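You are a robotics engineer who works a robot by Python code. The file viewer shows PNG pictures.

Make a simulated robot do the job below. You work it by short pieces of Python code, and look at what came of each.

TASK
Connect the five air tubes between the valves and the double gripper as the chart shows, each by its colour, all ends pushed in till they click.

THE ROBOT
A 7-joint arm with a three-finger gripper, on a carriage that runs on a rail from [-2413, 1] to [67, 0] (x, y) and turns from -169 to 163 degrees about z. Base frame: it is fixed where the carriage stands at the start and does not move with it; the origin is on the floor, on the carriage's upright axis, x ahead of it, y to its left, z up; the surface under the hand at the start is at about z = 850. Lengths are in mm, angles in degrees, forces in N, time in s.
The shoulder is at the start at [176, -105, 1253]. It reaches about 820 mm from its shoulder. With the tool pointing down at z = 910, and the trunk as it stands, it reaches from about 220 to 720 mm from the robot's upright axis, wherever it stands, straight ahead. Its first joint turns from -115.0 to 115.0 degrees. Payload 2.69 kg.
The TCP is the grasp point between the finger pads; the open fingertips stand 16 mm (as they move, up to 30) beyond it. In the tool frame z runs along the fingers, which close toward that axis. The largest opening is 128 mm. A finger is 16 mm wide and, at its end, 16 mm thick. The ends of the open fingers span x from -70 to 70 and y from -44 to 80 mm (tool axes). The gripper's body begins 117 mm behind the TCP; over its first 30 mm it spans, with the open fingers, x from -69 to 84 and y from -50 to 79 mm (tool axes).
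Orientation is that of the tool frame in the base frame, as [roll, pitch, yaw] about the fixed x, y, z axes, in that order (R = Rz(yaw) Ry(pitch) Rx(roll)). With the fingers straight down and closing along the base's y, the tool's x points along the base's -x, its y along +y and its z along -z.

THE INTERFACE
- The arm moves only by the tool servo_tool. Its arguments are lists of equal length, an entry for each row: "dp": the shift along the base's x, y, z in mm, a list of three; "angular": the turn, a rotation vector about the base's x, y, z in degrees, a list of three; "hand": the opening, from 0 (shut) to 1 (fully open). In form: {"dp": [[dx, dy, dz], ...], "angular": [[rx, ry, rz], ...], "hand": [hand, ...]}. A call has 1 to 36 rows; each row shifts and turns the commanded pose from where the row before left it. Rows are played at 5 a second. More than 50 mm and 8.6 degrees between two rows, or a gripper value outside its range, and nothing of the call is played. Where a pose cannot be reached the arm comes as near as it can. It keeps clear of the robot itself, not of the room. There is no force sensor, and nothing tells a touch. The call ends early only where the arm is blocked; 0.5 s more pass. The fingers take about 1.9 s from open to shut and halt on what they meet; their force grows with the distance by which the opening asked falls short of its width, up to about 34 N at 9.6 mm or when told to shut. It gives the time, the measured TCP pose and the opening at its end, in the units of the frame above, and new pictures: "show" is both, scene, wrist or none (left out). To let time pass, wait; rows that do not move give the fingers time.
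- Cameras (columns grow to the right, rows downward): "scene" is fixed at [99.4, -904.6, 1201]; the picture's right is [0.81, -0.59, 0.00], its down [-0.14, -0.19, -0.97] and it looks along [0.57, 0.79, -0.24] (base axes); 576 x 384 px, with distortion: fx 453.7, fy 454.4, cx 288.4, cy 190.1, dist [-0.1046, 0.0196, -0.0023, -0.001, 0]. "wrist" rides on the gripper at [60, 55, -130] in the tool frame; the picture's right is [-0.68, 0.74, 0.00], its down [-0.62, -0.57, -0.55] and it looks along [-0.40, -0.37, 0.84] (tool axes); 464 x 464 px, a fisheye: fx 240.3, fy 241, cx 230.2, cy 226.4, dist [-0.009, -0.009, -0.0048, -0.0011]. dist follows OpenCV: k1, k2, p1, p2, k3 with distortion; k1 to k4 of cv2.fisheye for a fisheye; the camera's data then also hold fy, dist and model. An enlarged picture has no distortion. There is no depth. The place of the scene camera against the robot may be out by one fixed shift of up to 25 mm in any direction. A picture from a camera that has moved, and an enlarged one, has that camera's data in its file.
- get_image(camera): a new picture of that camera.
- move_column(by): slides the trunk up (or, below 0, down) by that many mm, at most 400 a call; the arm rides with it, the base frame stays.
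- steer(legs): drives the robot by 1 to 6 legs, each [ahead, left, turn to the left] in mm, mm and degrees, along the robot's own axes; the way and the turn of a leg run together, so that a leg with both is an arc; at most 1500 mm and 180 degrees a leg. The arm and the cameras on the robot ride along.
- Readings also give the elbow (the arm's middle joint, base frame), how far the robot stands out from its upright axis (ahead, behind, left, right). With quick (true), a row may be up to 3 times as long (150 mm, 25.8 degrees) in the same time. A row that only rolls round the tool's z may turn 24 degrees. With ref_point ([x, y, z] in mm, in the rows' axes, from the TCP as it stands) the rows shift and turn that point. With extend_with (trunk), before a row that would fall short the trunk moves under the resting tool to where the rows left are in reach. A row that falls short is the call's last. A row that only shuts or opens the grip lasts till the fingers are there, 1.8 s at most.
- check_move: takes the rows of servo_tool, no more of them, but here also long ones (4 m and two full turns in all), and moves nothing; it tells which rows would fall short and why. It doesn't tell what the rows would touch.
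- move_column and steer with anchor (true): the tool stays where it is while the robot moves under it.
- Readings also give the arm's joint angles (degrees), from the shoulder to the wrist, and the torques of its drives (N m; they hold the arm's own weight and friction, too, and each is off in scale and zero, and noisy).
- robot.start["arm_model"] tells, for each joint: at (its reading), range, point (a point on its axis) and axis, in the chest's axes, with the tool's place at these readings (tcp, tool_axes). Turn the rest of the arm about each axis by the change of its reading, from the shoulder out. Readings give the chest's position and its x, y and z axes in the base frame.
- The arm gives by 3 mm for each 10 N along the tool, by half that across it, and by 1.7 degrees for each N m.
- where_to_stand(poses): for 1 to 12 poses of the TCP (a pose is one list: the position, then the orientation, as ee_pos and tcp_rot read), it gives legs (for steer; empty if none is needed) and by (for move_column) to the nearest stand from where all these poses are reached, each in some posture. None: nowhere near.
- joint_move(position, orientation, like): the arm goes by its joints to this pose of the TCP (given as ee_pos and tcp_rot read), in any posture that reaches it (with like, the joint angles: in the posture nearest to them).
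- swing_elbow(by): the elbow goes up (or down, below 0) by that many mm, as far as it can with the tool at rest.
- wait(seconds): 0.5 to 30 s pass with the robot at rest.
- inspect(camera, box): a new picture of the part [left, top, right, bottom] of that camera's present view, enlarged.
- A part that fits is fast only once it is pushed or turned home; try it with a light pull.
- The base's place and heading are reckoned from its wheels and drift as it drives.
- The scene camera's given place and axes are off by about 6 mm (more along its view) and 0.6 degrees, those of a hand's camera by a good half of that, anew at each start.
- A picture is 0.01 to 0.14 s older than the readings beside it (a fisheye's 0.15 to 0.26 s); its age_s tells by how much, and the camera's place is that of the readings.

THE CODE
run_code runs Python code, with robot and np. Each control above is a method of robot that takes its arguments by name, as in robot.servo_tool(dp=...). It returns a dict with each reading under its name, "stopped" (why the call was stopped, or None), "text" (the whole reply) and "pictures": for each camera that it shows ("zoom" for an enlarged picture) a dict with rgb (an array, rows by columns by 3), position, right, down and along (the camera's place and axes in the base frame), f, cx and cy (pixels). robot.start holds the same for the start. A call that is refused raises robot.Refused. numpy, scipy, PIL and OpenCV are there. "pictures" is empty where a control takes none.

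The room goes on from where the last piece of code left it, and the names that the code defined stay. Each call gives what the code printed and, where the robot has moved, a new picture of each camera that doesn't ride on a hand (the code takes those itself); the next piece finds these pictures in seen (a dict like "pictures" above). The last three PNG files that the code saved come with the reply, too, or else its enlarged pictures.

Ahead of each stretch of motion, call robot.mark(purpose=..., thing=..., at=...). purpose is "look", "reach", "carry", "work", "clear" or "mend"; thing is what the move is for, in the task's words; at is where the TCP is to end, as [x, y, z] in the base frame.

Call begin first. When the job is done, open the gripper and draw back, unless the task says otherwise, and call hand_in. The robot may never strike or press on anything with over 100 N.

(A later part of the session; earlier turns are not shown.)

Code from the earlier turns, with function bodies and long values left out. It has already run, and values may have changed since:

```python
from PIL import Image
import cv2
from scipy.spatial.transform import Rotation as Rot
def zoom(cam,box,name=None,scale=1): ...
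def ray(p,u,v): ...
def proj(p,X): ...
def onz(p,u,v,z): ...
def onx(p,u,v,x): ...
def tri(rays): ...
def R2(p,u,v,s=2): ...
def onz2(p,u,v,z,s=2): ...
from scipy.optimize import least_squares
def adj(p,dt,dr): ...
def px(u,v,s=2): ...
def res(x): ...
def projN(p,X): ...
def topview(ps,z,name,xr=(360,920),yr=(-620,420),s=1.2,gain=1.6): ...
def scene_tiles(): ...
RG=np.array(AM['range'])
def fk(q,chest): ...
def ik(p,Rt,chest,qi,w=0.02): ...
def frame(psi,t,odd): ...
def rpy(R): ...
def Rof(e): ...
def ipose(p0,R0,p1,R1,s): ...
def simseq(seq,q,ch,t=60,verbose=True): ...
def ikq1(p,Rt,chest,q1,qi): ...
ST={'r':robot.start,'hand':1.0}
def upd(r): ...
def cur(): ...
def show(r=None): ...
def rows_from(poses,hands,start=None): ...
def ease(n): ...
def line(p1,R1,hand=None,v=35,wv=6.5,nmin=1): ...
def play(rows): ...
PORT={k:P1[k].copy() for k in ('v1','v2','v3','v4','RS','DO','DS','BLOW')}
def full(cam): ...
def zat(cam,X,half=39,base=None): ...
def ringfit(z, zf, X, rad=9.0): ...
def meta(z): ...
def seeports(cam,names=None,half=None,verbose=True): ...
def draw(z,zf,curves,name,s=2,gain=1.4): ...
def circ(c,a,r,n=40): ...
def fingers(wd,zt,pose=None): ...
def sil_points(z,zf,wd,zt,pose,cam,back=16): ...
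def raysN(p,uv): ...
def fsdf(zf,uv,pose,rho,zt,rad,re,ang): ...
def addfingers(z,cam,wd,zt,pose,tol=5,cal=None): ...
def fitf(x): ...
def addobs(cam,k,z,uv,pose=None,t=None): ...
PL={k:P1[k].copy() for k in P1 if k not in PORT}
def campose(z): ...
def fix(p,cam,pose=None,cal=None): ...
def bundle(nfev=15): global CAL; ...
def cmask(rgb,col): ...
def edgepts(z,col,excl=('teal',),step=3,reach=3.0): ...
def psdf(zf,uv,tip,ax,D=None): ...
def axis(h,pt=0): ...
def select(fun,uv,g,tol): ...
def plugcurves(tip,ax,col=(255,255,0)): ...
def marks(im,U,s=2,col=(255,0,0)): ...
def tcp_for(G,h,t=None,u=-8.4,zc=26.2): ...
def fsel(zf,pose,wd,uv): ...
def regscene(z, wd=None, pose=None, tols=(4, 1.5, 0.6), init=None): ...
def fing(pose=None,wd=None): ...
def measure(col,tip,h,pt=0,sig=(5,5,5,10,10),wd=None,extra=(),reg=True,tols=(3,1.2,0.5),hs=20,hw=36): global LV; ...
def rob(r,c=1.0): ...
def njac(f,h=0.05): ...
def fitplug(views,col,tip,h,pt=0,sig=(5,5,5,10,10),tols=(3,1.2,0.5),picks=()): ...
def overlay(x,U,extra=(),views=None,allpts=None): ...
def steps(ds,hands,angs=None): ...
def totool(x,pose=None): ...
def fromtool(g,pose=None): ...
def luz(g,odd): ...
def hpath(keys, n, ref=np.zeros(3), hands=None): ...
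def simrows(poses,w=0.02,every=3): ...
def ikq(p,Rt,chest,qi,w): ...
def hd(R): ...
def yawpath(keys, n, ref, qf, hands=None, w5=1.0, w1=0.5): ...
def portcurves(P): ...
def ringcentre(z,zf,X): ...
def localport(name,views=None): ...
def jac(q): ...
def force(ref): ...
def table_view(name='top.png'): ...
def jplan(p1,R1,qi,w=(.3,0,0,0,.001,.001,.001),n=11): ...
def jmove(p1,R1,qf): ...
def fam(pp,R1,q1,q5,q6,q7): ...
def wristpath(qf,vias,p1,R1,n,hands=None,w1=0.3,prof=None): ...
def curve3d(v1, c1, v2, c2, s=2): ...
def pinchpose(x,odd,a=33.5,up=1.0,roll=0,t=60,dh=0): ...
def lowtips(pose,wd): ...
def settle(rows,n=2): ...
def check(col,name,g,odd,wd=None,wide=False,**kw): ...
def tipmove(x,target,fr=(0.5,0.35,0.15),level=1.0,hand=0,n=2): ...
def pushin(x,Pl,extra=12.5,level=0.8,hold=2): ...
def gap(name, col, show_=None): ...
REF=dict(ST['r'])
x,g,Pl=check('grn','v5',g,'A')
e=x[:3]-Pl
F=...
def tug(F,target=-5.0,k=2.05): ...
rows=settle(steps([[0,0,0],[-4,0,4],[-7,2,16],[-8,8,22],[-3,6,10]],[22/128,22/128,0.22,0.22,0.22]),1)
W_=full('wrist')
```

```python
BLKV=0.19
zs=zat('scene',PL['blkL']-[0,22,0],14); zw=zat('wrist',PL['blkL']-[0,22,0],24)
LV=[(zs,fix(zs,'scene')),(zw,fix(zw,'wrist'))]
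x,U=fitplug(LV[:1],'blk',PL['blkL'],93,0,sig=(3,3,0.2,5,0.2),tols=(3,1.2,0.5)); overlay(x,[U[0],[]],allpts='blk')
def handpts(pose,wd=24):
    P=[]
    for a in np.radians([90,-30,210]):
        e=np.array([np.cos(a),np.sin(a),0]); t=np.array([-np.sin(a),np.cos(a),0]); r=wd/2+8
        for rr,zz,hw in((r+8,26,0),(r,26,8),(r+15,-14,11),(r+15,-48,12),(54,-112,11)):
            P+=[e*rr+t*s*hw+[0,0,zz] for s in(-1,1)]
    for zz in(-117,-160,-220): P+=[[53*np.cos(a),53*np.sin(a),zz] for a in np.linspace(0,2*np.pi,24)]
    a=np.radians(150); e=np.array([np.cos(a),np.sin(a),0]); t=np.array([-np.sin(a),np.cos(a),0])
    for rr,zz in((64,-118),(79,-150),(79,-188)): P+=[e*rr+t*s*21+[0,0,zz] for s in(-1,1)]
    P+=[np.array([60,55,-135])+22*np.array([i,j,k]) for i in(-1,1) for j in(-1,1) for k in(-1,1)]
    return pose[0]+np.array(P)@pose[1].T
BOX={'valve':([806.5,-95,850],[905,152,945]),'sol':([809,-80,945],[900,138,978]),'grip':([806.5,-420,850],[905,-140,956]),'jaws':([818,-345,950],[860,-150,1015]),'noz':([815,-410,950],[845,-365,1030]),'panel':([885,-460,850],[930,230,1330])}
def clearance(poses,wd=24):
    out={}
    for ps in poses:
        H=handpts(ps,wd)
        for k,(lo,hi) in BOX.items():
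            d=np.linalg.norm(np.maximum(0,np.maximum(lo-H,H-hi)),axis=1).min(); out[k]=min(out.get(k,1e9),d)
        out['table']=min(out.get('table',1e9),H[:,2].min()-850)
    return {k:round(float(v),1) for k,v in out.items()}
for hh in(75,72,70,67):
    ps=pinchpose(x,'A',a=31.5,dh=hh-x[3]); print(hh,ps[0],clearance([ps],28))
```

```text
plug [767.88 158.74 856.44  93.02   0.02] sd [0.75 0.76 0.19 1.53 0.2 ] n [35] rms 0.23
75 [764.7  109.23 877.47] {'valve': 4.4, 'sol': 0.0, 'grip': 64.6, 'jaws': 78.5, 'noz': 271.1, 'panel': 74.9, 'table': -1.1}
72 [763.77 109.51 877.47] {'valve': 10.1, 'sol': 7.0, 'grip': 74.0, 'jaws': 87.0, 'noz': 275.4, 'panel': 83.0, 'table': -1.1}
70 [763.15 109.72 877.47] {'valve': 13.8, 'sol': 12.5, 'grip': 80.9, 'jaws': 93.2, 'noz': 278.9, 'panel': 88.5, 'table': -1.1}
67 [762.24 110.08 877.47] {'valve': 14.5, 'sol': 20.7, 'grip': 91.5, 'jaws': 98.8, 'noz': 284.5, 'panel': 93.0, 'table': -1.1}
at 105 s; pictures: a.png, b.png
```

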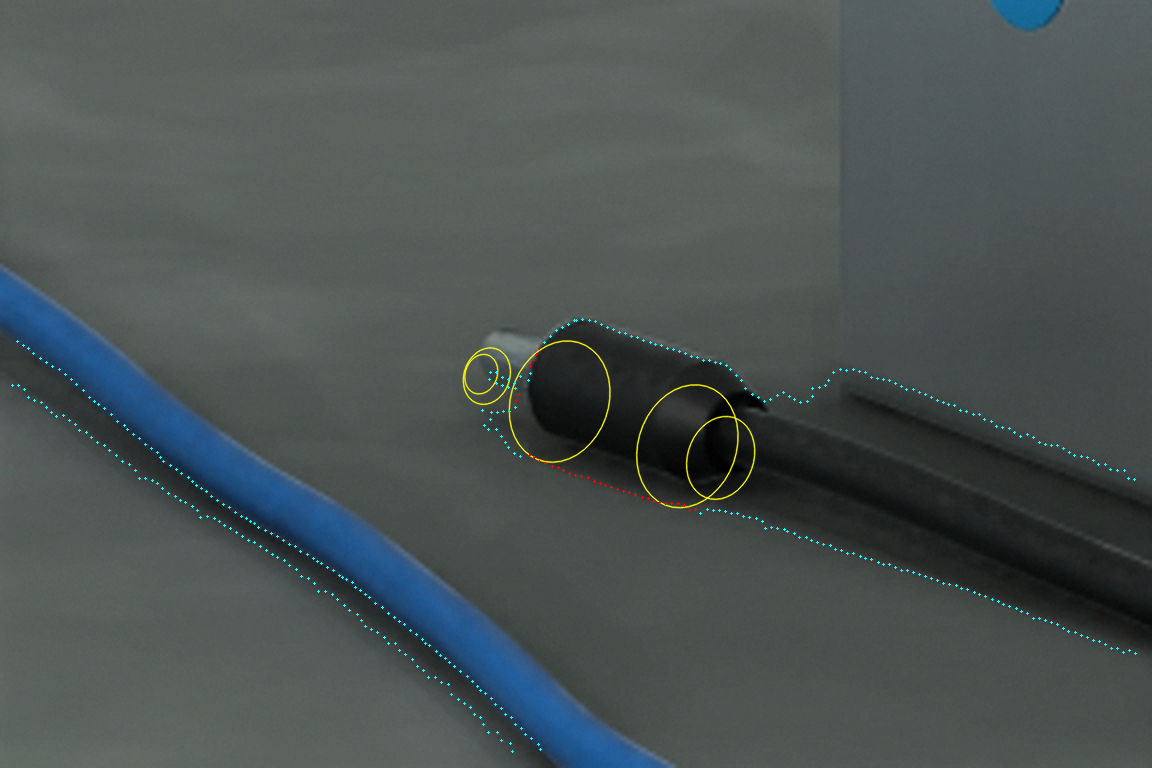

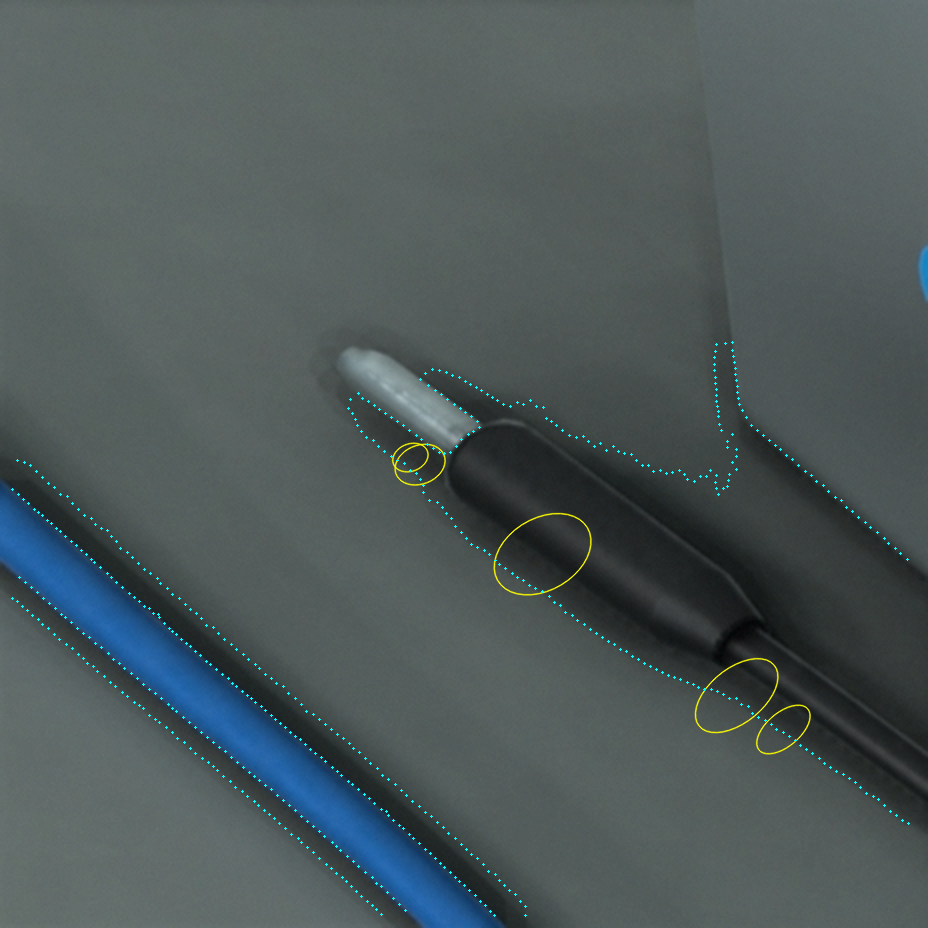

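```python
_cm=cmask
def cmask(rgb,col):
    if col!='blk': return _cm(rgb,col)
    f=cv2.GaussianBlur(rgb.astype(np.float32),(0,0),1.5); V=f.max(-1)/255; S=(f.max(-1)-f.min(-1))/(f.max(-1)+4)
    return (f[...,1]-f[...,0]<BLKG*f[...,1]+0.6)&(V<BLKV)&(S<0.25)
BLKG=0.04; BLKV=0.26
for z,pts in((zs,[(290,185),(280,200),(270,228),(250,240),(330,200)]),(zw,[(270,250),(300,270),(262,275),(240,270),(330,300)])):
    f=cv2.GaussianBlur(z['rgb'].astype(np.float32),(0,0),1.5); print([f[v,u].round(1) for u,v in pts])
x,U=fitplug(LV,'blk',PL['blkL'],93,0,sig=(4,4,2,5,0.2),tols=(5,3,1.2,0.5)); overlay(x,U,allpts='blk')
```

```text
[array([27.3, 28.6, 28.3], dtype=float32), array([14.8, 16.4, 16. ], dtype=float32), array([33.2, 34.9, 33.1], dtype=float32), array([51.7, 56. , 53.9], dtype=float32), array([33.4, 34.9, 33.9], dtype=float32)]
[array([32.4, 34.9, 34.8], dtype=float32), array([29.6, 32.3, 32.7], dtype=float32), array([26.2, 28.6, 28.3], dtype=float32), array([37.3, 41.1, 39.8], dtype=float32), array([44.7, 46.9, 47. ], dtype=float32)]
plug [772.07 164.49 855.3   91.05   0.01] sd [0.87 0.52 0.25 1.41 0.2 ] n [31, 4] rms 0.21
at 105 s; pictures: a.png, b.png
```

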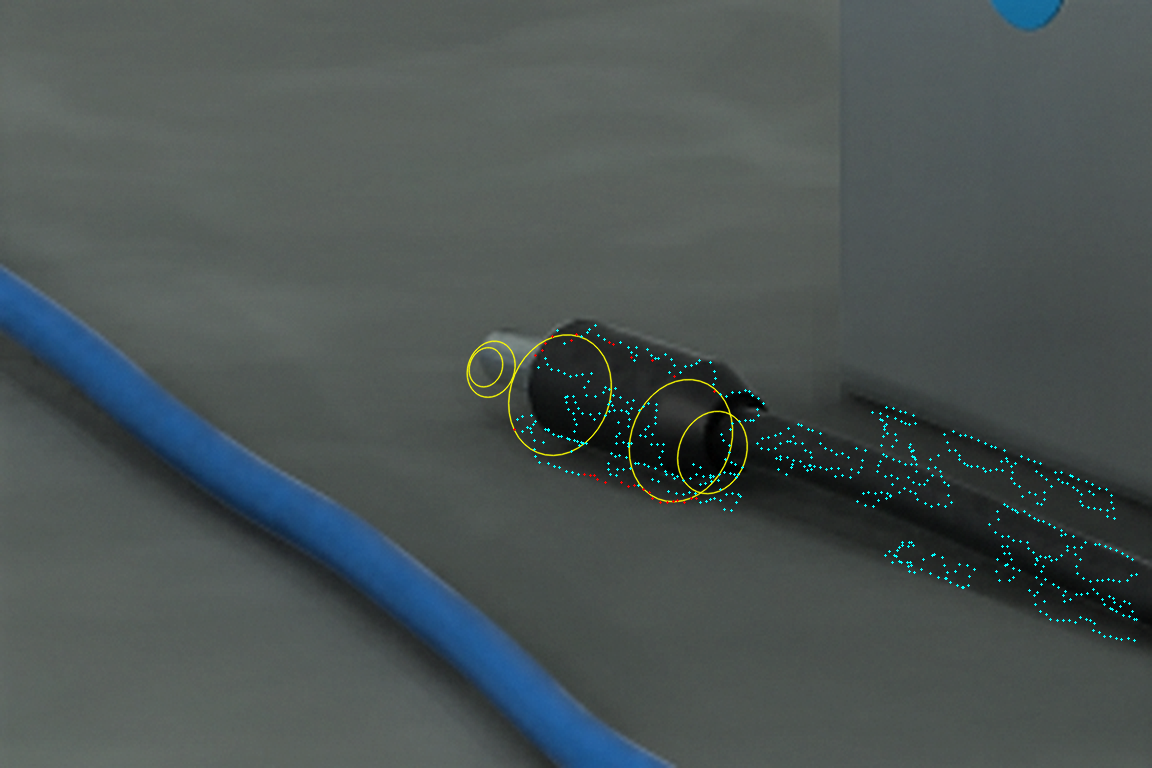

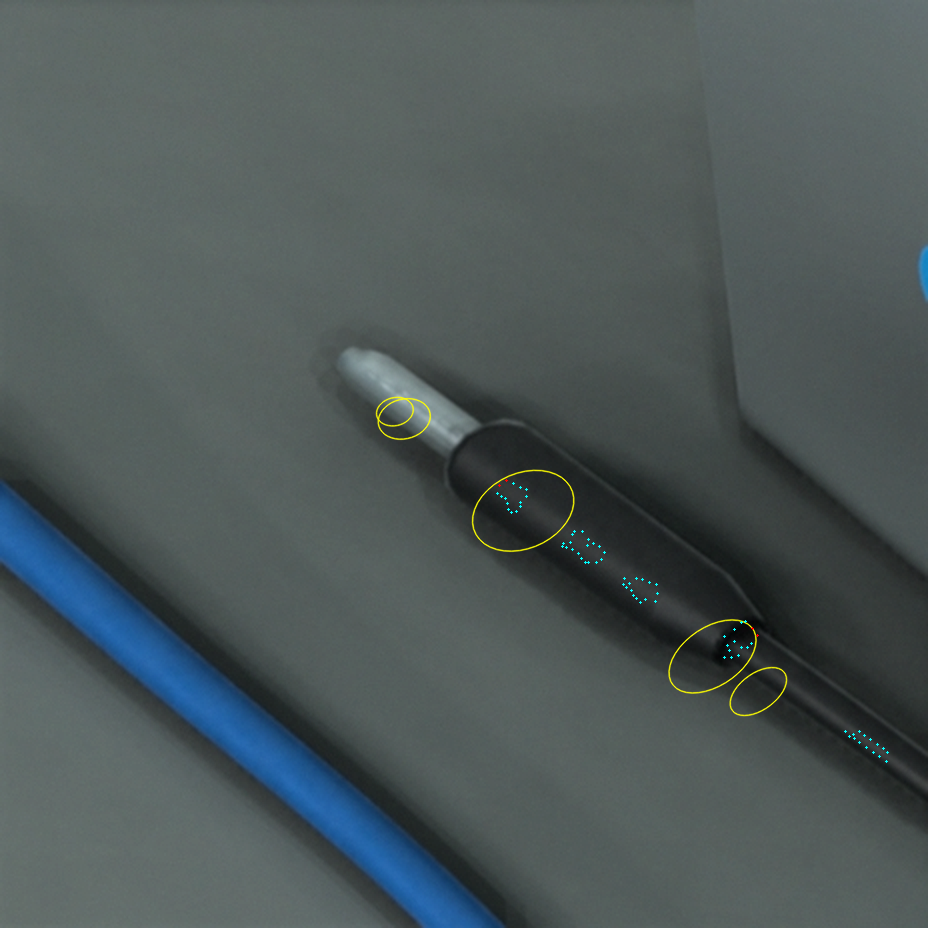

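```python
def fitman(views,outl,picks,x0,sig=(5,5,5,10,10)):
    x0=np.array(x0,float); U=[np.array([px(*q) for q in o]).reshape(-1,2) for o in outl]
    def f(y):
        r=[rob(psdf(zf,u,y[:3],axis(*y[3:]))[0]/0.15,2) for (z,zf),u in zip(views,U) if len(u)]
        for i,a,uv in picks:
            o,d=ray(views[i][1],*px(*uv)); r.append(np.cross(y[:3]-a*axis(*y[3:])-o,d)/0.3)
        return np.concatenate(r+[(y-x0)/np.array(sig)])
    s=least_squares(f,x0,jac=njac(f),max_nfev=60); print('plug',s.x,'sd',np.sqrt(np.diag(np.linalg.inv(s.jac.T@s.jac))),'rms',np.sqrt(np.mean(s.fun**2)).round(2))
    return s.x,U
x,U=fitman(LV,[[(530,385),(540,343),(560,326),(585,320),(620,330),(680,350),(722,364),(545,428)],[(446,470),(470,429),(500,420),(525,423),(620,496),(725,577)]],[(1,0,(353,361)),(1,42,(741,641)),(0,42,(738,433))],[774,168,856.4,93,0],sig=(5,5,2,5,0.3))
overlay(x,U)
HB=70
tg,Rg=pinchpose(x,'A',a=31.5,dh=HB-x[3]); print(tg,clearance([(tg,Rg)],28))
rows,poses=hpath([([735,-5,975],22,57,0),([742,65,935],52,57,0),(tg+[-1,-2,13],HB,60,0)],14); print(clearance(poses,28))
print(robot.check_move(**rows)['text']); simrows(poses,every=2)
```

```text
plug [774.06 170.01 855.86  94.99   0.09] sd [0.3  0.15 0.17 0.53 0.26] rms 2.61
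[770.41 121.07 876.89] {'valve': 6.5, 'sol': 5.2, 'grip': 82.1, 'jaws': 95.8, 'noz': 287.7, 'panel': 81.2, 'table': -1.6}
rows 14 max step 18.6 6.5
{'valve': 7.5, 'sol': 8.2, 'grip': 84.5, 'jaws': 95.0, 'noz': 283.6, 'panel': 82.2, 'table': 11.4}
every row is in reach
1 [ 25. -25.  -2. 127. 118.  10. -38.] 0.0
3 [ 31. -29.   1. 122.  79.  20. -11.] 0.0
5 [ 35. -31.   7. 116.  72.  34. -19.] 0.0
7 [ 37. -33.  16. 109.  66.  47. -29.] 0.0
9 [ 37. -33.  25. 100.  59.  57. -35.] 0.0
11 [ 35. -32.  35.  90.  55.  66. -41.] 0.0
13 [ 33. -30.  42.  81.  51.  72. -44.] 0.0
at 105 s; pictures: scene, a.png, b.png
```

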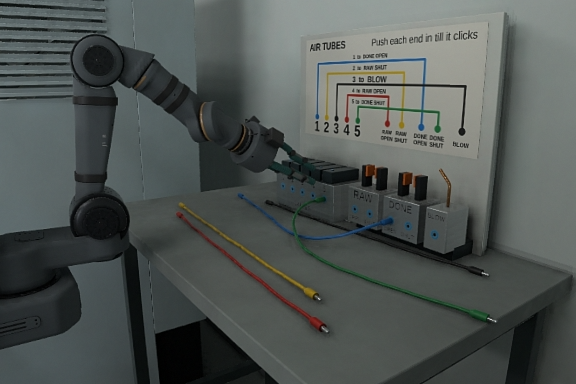

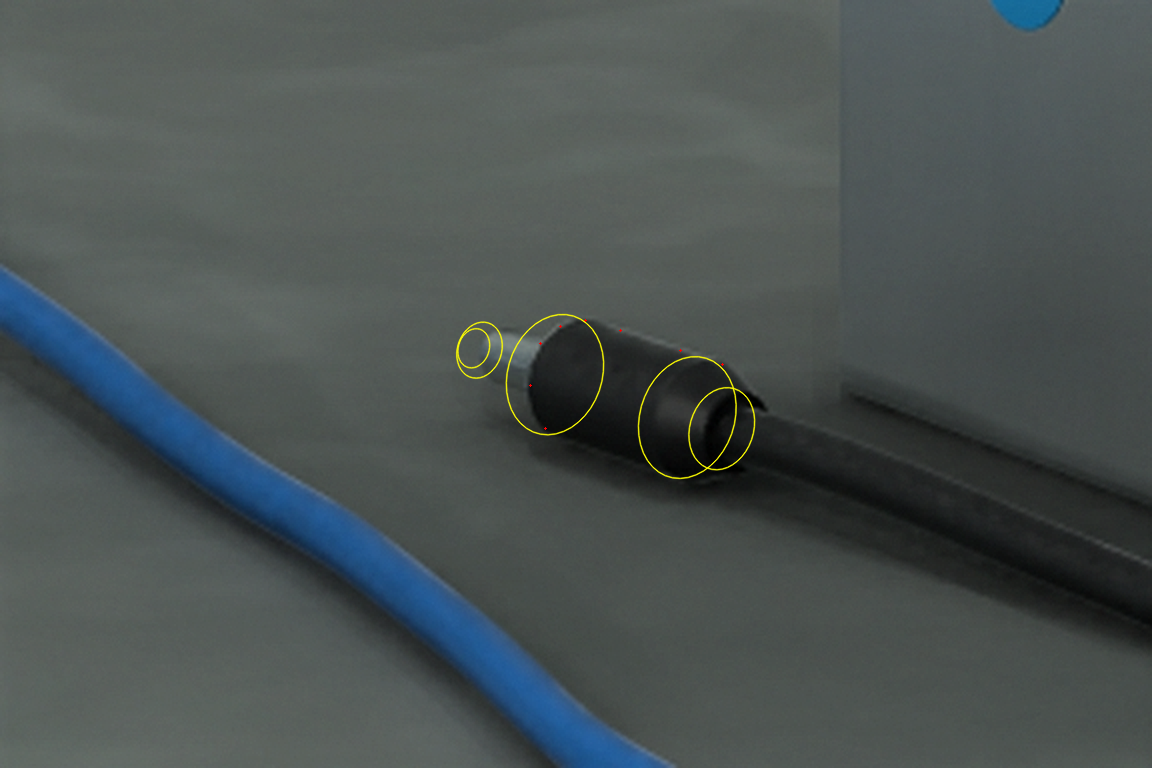

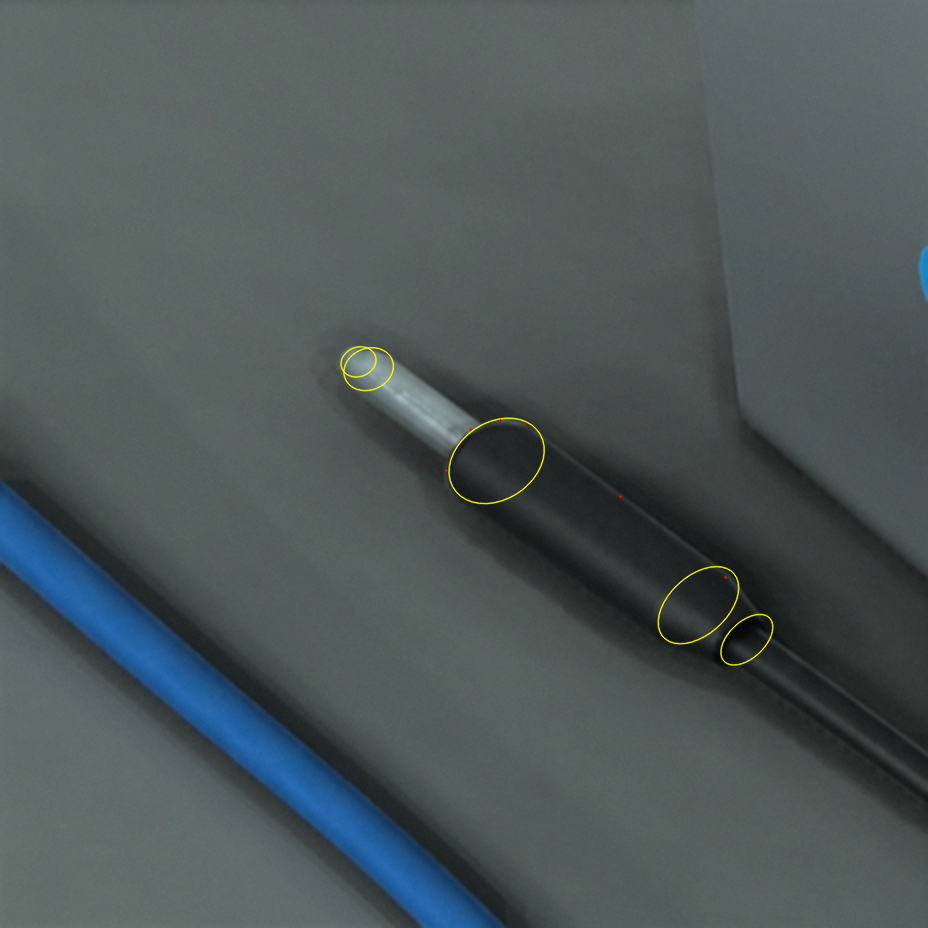

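```python
x=np.array([773.5,167,856.3,94.5,0]); HB=69
tg,Rg=pinchpose(x,'A',a=31.5,dh=HB-x[3])
rows,poses=hpath([([735,-5,975],22,57,0),([742,65,935],52,57,0),(tg+[-1,-2,12],HB,60,0)],14); print(clearance(poses,28))
robot.mark(purpose='reach',thing='black tube, valve end',at=[float(v) for v in tg])
play(settle(rows))
def views(x,hs=16,hw=40,wd=None,extra=(),gain=2.0):
    global LV
    p,R=cur(); zs=zat('scene',(p+R[:,2]*24+x[:3])/2,hs); zw=zat('wrist',x[:3]-axis(*x[3:])*18,hw); zsf,uf=regscene(zs,wd); LV=[(zs,zsf),(zw,fix(zw,'wrist'))]
    for n,(z,zf) in zip('ab',LV): draw(z,zf,plugcurves(x[:3],axis(*x[3:]))+list(extra),n+'.png',gain=gain)
views(x)
```

```text
rows 14 max step 18.3 6.5
{'valve': 8.6, 'sol': 10.9, 'grip': 86.3, 'jaws': 96.5, 'noz': 283.4, 'panel': 85.8, 'table': 10.8}
t 108.5 stop None pos [769.0, 117.5, 887.5] rot [120.0, -0.4, 158.9] w 28.1 
  q [39.1, -37.5, 43.2, 79.4, 52.9, 69.7, -41.2] tq [-0.1, -1.21, -16.07, -5.67, 1.52, 0.94, 0.0] chest [62.9, -0.4, 938.3]
scene shift [-2.44  0.52] n 52 rms 0.11
at 109 s; pictures: scene, a.png, b.png
```

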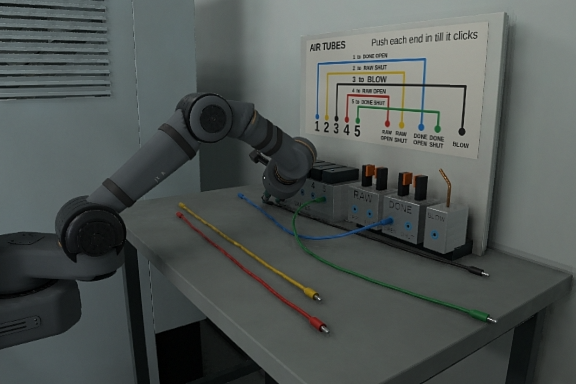

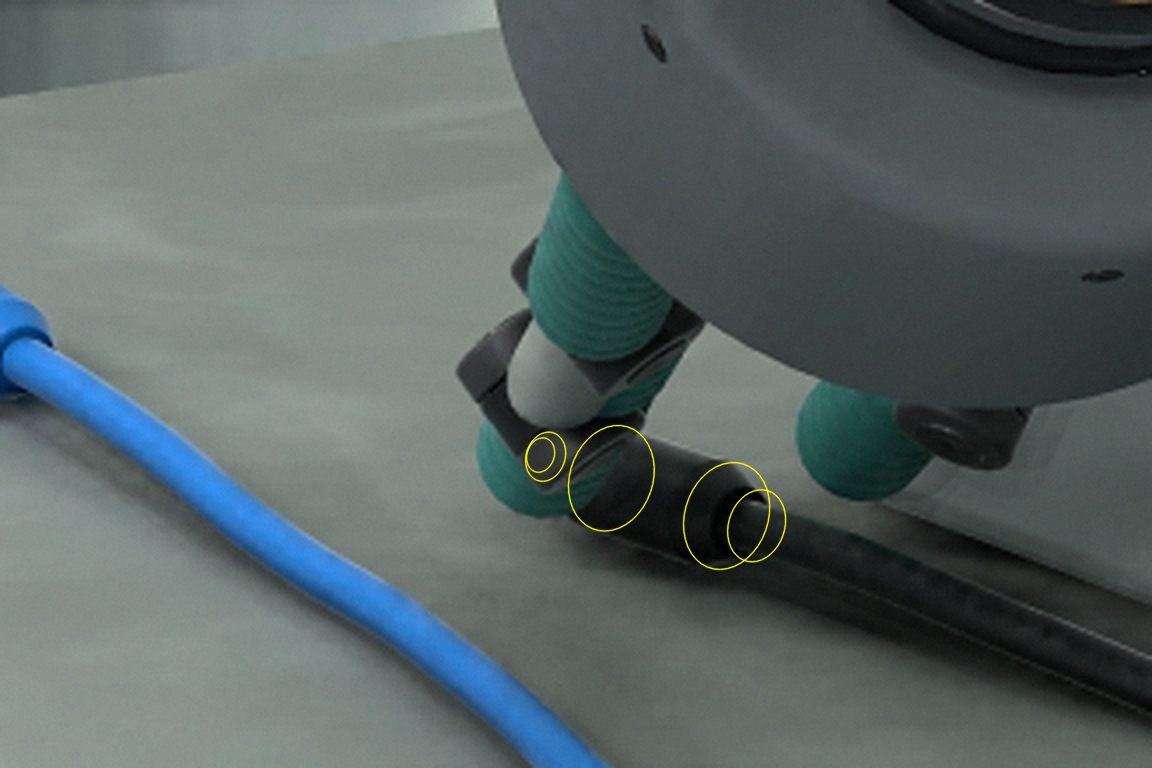

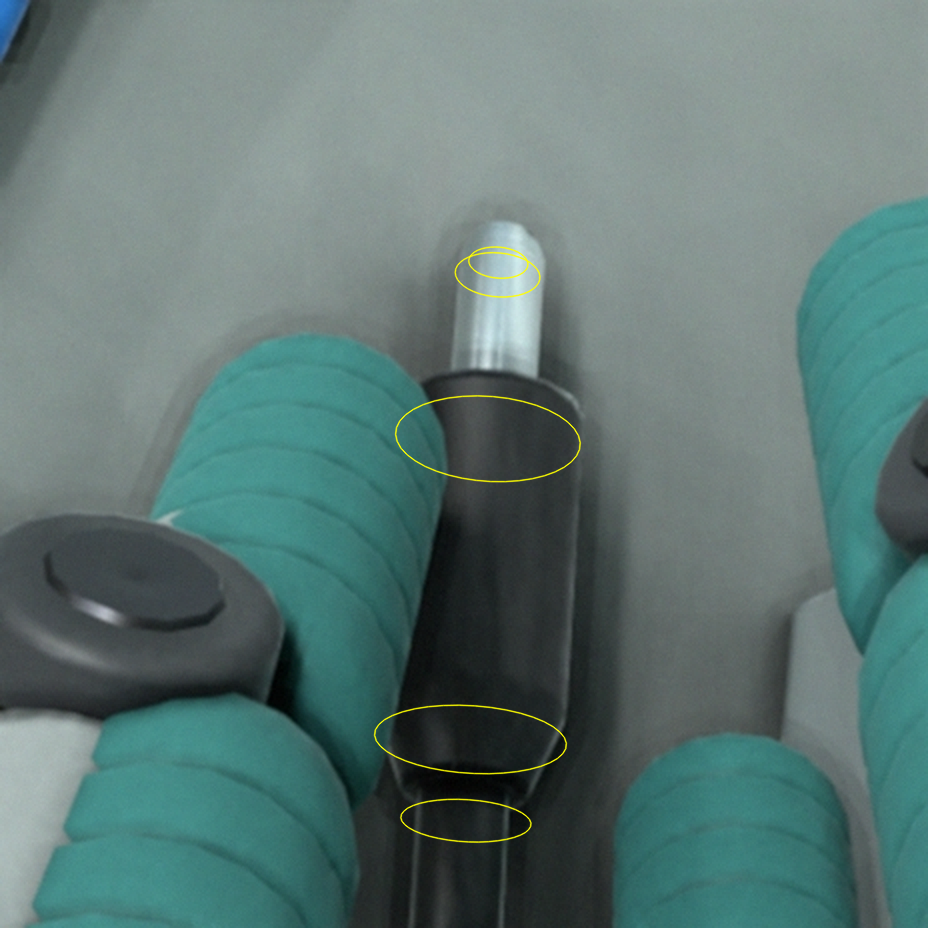

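```python
x,U=fitman(LV,[[(650,437),(720,457),(750,483),(620,536)],[(425,382),(470,369),(520,374),(560,390),(581,415),(576,560),(567,720),(548,765),(391,760)]],[(1,0,(502,237)),(0,42,(741,521))],x,sig=(5,5,0.7,5,0.3))
overlay(x,U)
tg,Rg=pinchpose(x,'A',a=31.5,dh=HB-x[3],up=0.9); print('to go',tg-cur()[0],clearance([(tg,Rg)],26))
```

```text
plug [773.77 169.35 856.22  93.73  -0.03] sd [0.28 0.15 0.2  0.46 0.27] rms 0.96
to go [  0.12   2.97 -10.36] {'valve': 8.5, 'sol': 8.9, 'grip': 85.6, 'jaws': 98.9, 'noz': 289.1, 'panel': 84.9, 'table': -0.9}
at 109 s; pictures: a.png, b.png
```

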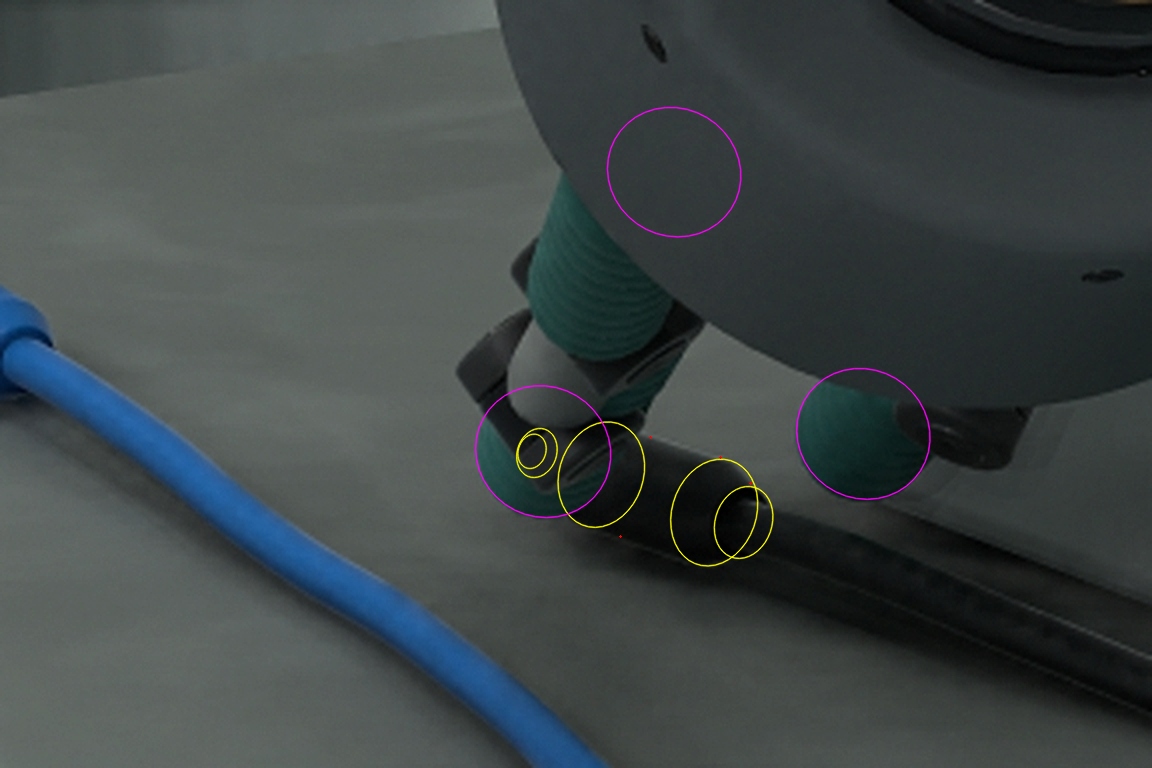

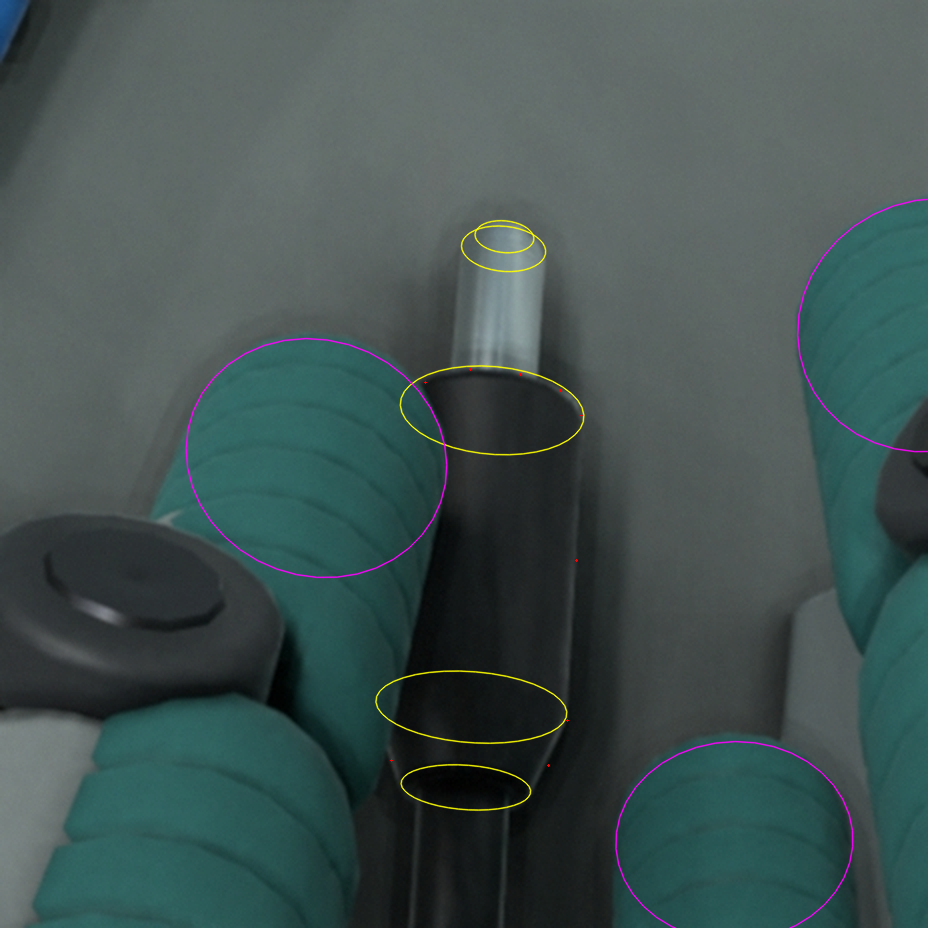

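```python
d=tg-cur()[0]; RF=dict(ST['r'])
play(settle(steps([[d[0]*0.6,d[1]*0.6,-4.5],[d[0]*0.4,d[1]*0.4,-4.5],[0,0,d[2]+9-0.7],[0,0,0],[0,0,0]],[0.22,0.22,22/128,22/128,0]),2)); force(RF)
y=np.r_[cur()[0]+cur()[1]@[0,8,55.5],HB+8,0]; views(y,wd=ST['r']['gripper_width']-0.7)
```

```text
t 115.0 stop None pos [768.9, 118.5, 878.8] rot [119.8, -0.1, 158.6] w 15.2 
  q [39.4, -38.3, 43.9, 80.7, 54.9, 68.1, -42.9] tq [-0.99, -1.29, -14.24, -4.88, 0.81, 0.69, 0.06] chest [62.9, -0.6, 938.3]
push force (N) [-0.4  0.8 -3. ]
scene shift [-1.52  0.72] n 22 rms 0.32
at 115 s; pictures: scene, a.png, b.png
```

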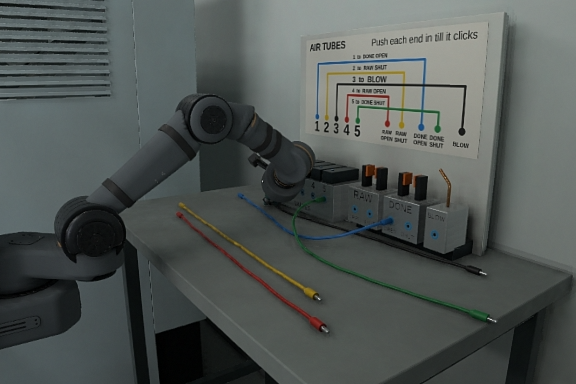

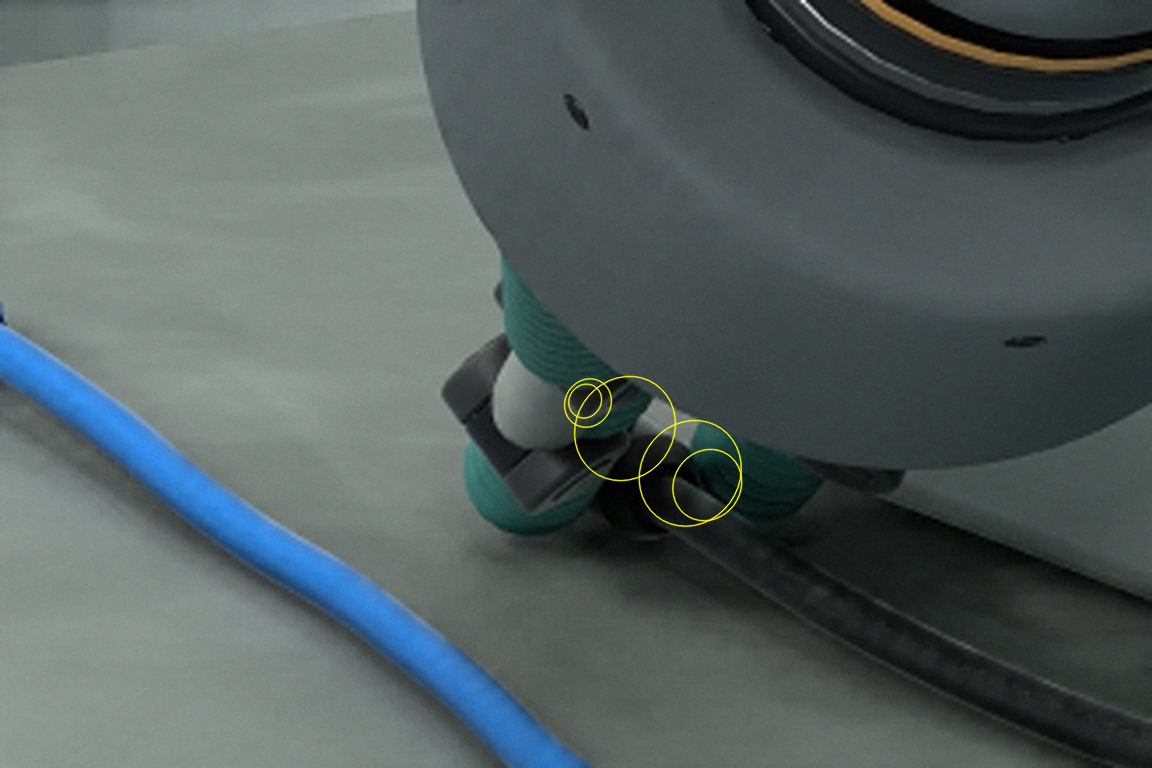

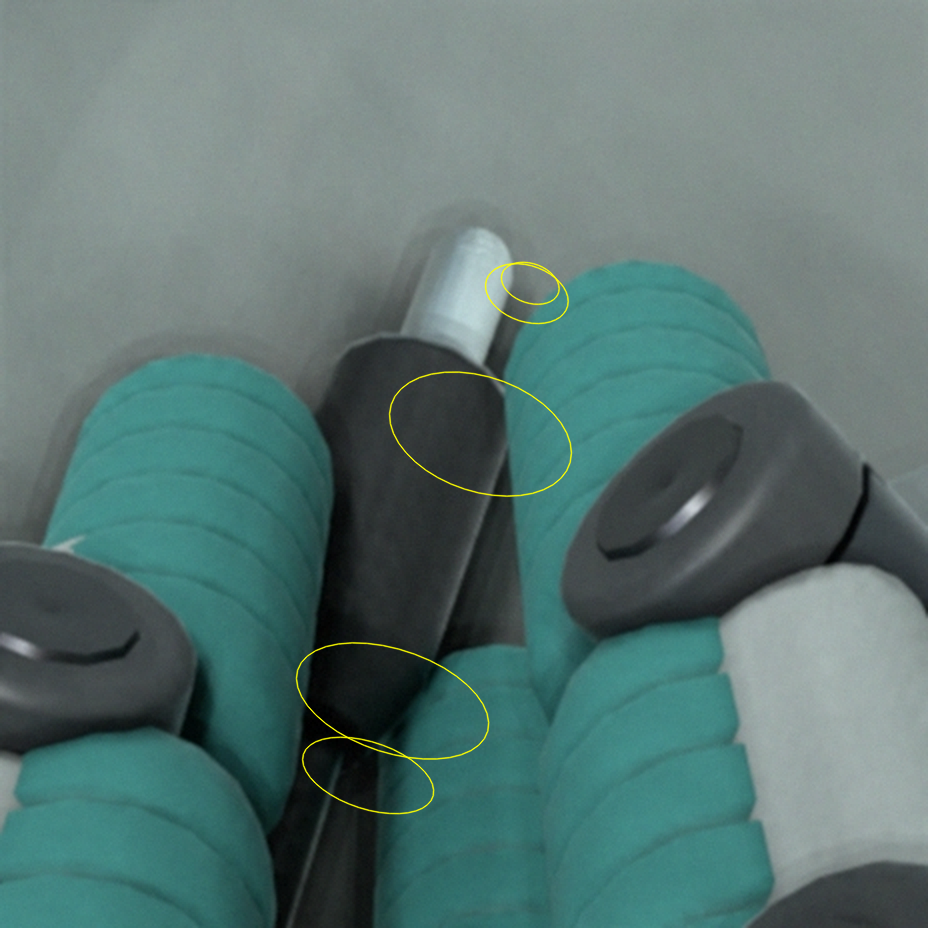

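```python
x,U=fitman(LV,[[(650,540)],[(320,408),(335,372),(350,345),(385,335),(425,340),(470,362),(500,385),(500,470),(470,560),(440,645)]],[(1,0,(482,247)),(0,42,(668,496))],[y[0],y[1],857.6,77,0],sig=(6,6,1,8,1.5))
overlay(x,U); g=totool(x); luz(g,'A')
```

```text
plug [784.24 168.77 856.87  75.98   0.1 ] sd [0.36 0.27 0.52 0.51 0.69] rms 0.57
in hand (l,u,z): tip [ 4.03  7.01 56.37] yaw 7.4 angle to fingers 29.9 at a=33.5 [-0.27 -9.55 27.57]
at 115 s; pictures: a.png, b.png
```

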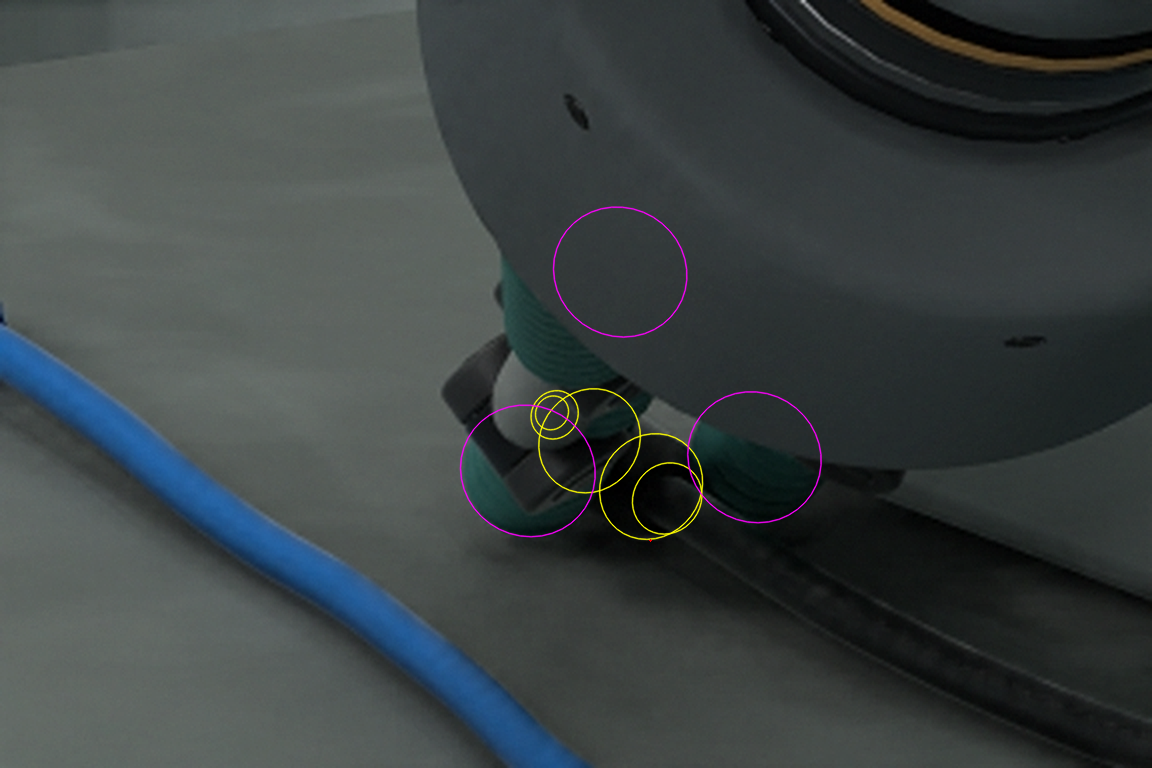

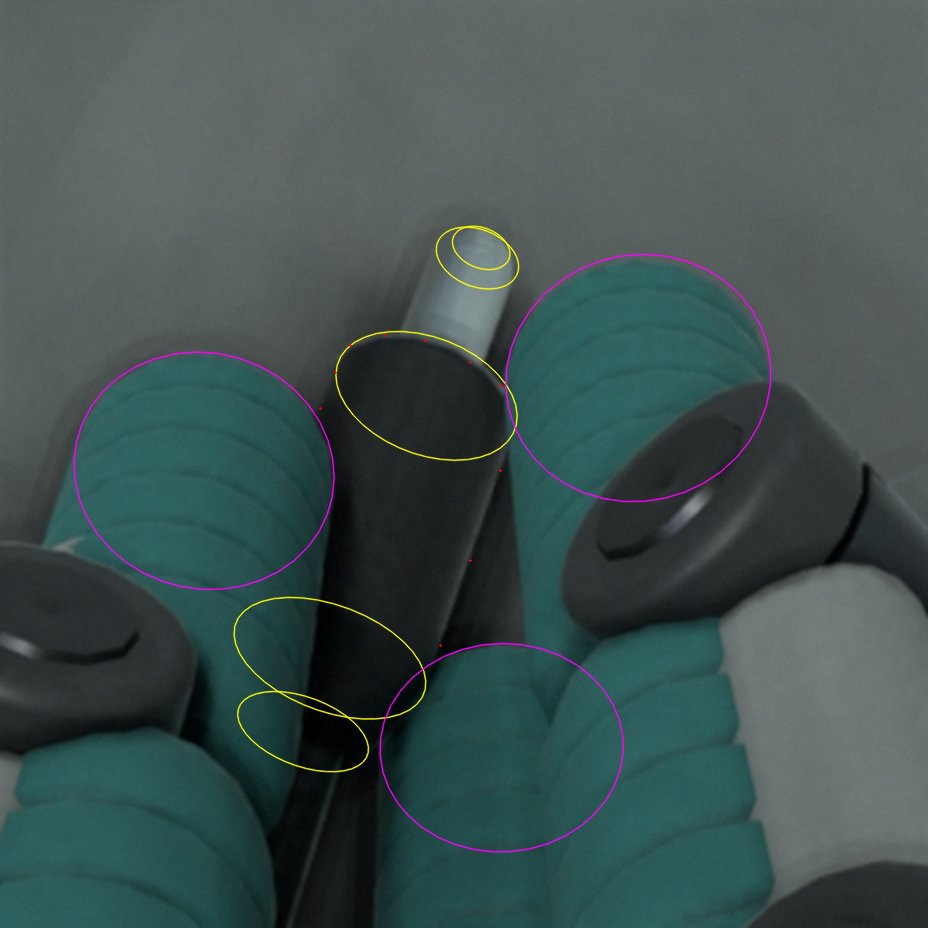

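```python
def aim(g,roll):
    f=lambda y:(frame(y[0],y[1],'A')@Rot.from_euler('z',roll,degrees=True).as_matrix()@g[1])[1:]
    return least_squares(f,[0,60]).x
import io,contextlib
def quiet(fn,*a,**k):
    with contextlib.redirect_stdout(io.StringIO()): return fn(*a,**k)
def simq(poses):
    q=np.array(ST['r']['joint angles']); ch=np.array(ST['r']['chest position']); Q=[q]; em=0
    for a,b in poses: q,e=ik(a,b,ch,q); Q.append(q); em=max(em,e)
    Q=np.array(Q); marg=np.minimum(Q-RG[:,0],RG[:,1]-Q)[1:,2:].min()
    return Q,em,marg,np.abs(np.diff(Q,axis=0)).max()
def carrysearch(mk,opts,n,ref,hands=None):
    best=None
    for o in opts:
        rows,poses=quiet(hpath,mk(o),n,ref,hands); Q,em,marg,step=simq(poses); ck=robot.check_move(**rows)['text']
        print(o,np.round(Q[-1]),'err %.1f margin %.0f step %.0f'%(em,marg,step),ck[:60])
        sc=step-0.3*min(marg,25)+(1e3 if em>0.5 or 'every' not in ck else 0)
        if best is None or sc<best[0]: best=(sc,o,rows,poses)
    print('best',best[1],clearance(best[3],16),'max',np.linalg.norm(best[2]['angular'],axis=1).max().round(1)); return best[2],best[3]
P=PORT['v3']-[1,0,0]; hf,tf=aim(g,0); print(hf,tf)
mk=lambda t:[([762,140,890],58,(60+t)/2,0),([735,85,915],35,t,0),([755,40,914],8,(tf+2*t)/3,0),(P-[12,0,0],hf,tf,0)]
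rows,poses=carrysearch(mk,(38,42,46,50,54),18,g[0])
```

```text
-7.376509373652636 60.10826654839102
38 [-24.  25.   5. 135.  24. -24.  83.] err 0.0 margin 12 step 12 every row is in reach
42 [-17.  12.   4. 137.  35. -26.  76.] err 0.0 margin 10 step 11 every row is in reach
46 [ -6.  -5.   3. 137.  50. -29.  68.] err 0.0 margin 10 step 10 every row is in reach
50 [ 15. -40.   7. 132.  73. -36.  56.] err 0.0 margin 14 step 9 every row is in reach
54 [-48.  59.  12. 125. 164.  20. -86.] err 0.0 margin 0 step 18 every row is in reach
best 50 {'valve': 17.9, 'sol': 19.9, 'grip': 96.2, 'jaws': 103.6, 'noz': 289.6, 'panel': 95.5, 'table': 10.7} max 6.1
at 123 s; pictures: scene
```

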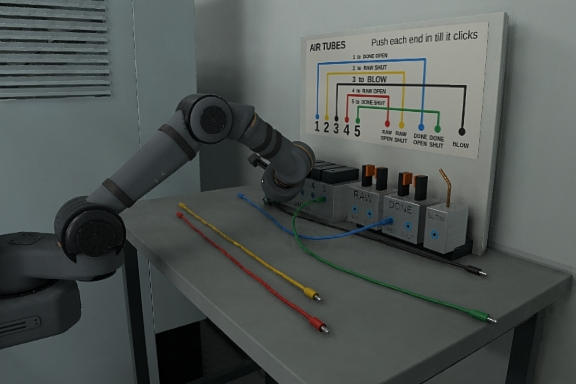

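```python
rows,poses=hpath(mk(47.5),18,g[0])
robot.mark(purpose='carry',thing='black tube, valve end, to valve 3',at=[float(v) for v in poses[-1][0]])
play(settle(rows,1))
y=fromtool(g); views(y,wd=ST['r']['gripper_width']-0.7,extra=portcurves(PORT['v3']),hw=38)
Pl=localport('v3')
```

```text
rows 18 max step 16.3 6.2
t 126.9 stop None pos [743.9, 32.6, 923.7] rot [119.9, -0.1, 82.8] w 15.2 
  q [-2.9, -10.7, 3.5, 137.1, 52.4, -30.0, 66.7] tq [-0.97, -0.43, -8.62, -6.32, -0.28, -1.42, 0.02] chest [63.2, -0.4, 938.3]
scene shift [-0.16 -0.45] n 149 rms 0.24
  ring [ 0.    0.14 -0.66] 90 8.75
  ring [ 0.    1.18 -0.35] 90 8.74
port v3 [808.61  29.55 903.84] miss [0.01, 0.01]
at 127 s; pictures: scene, a.png, b.png
```

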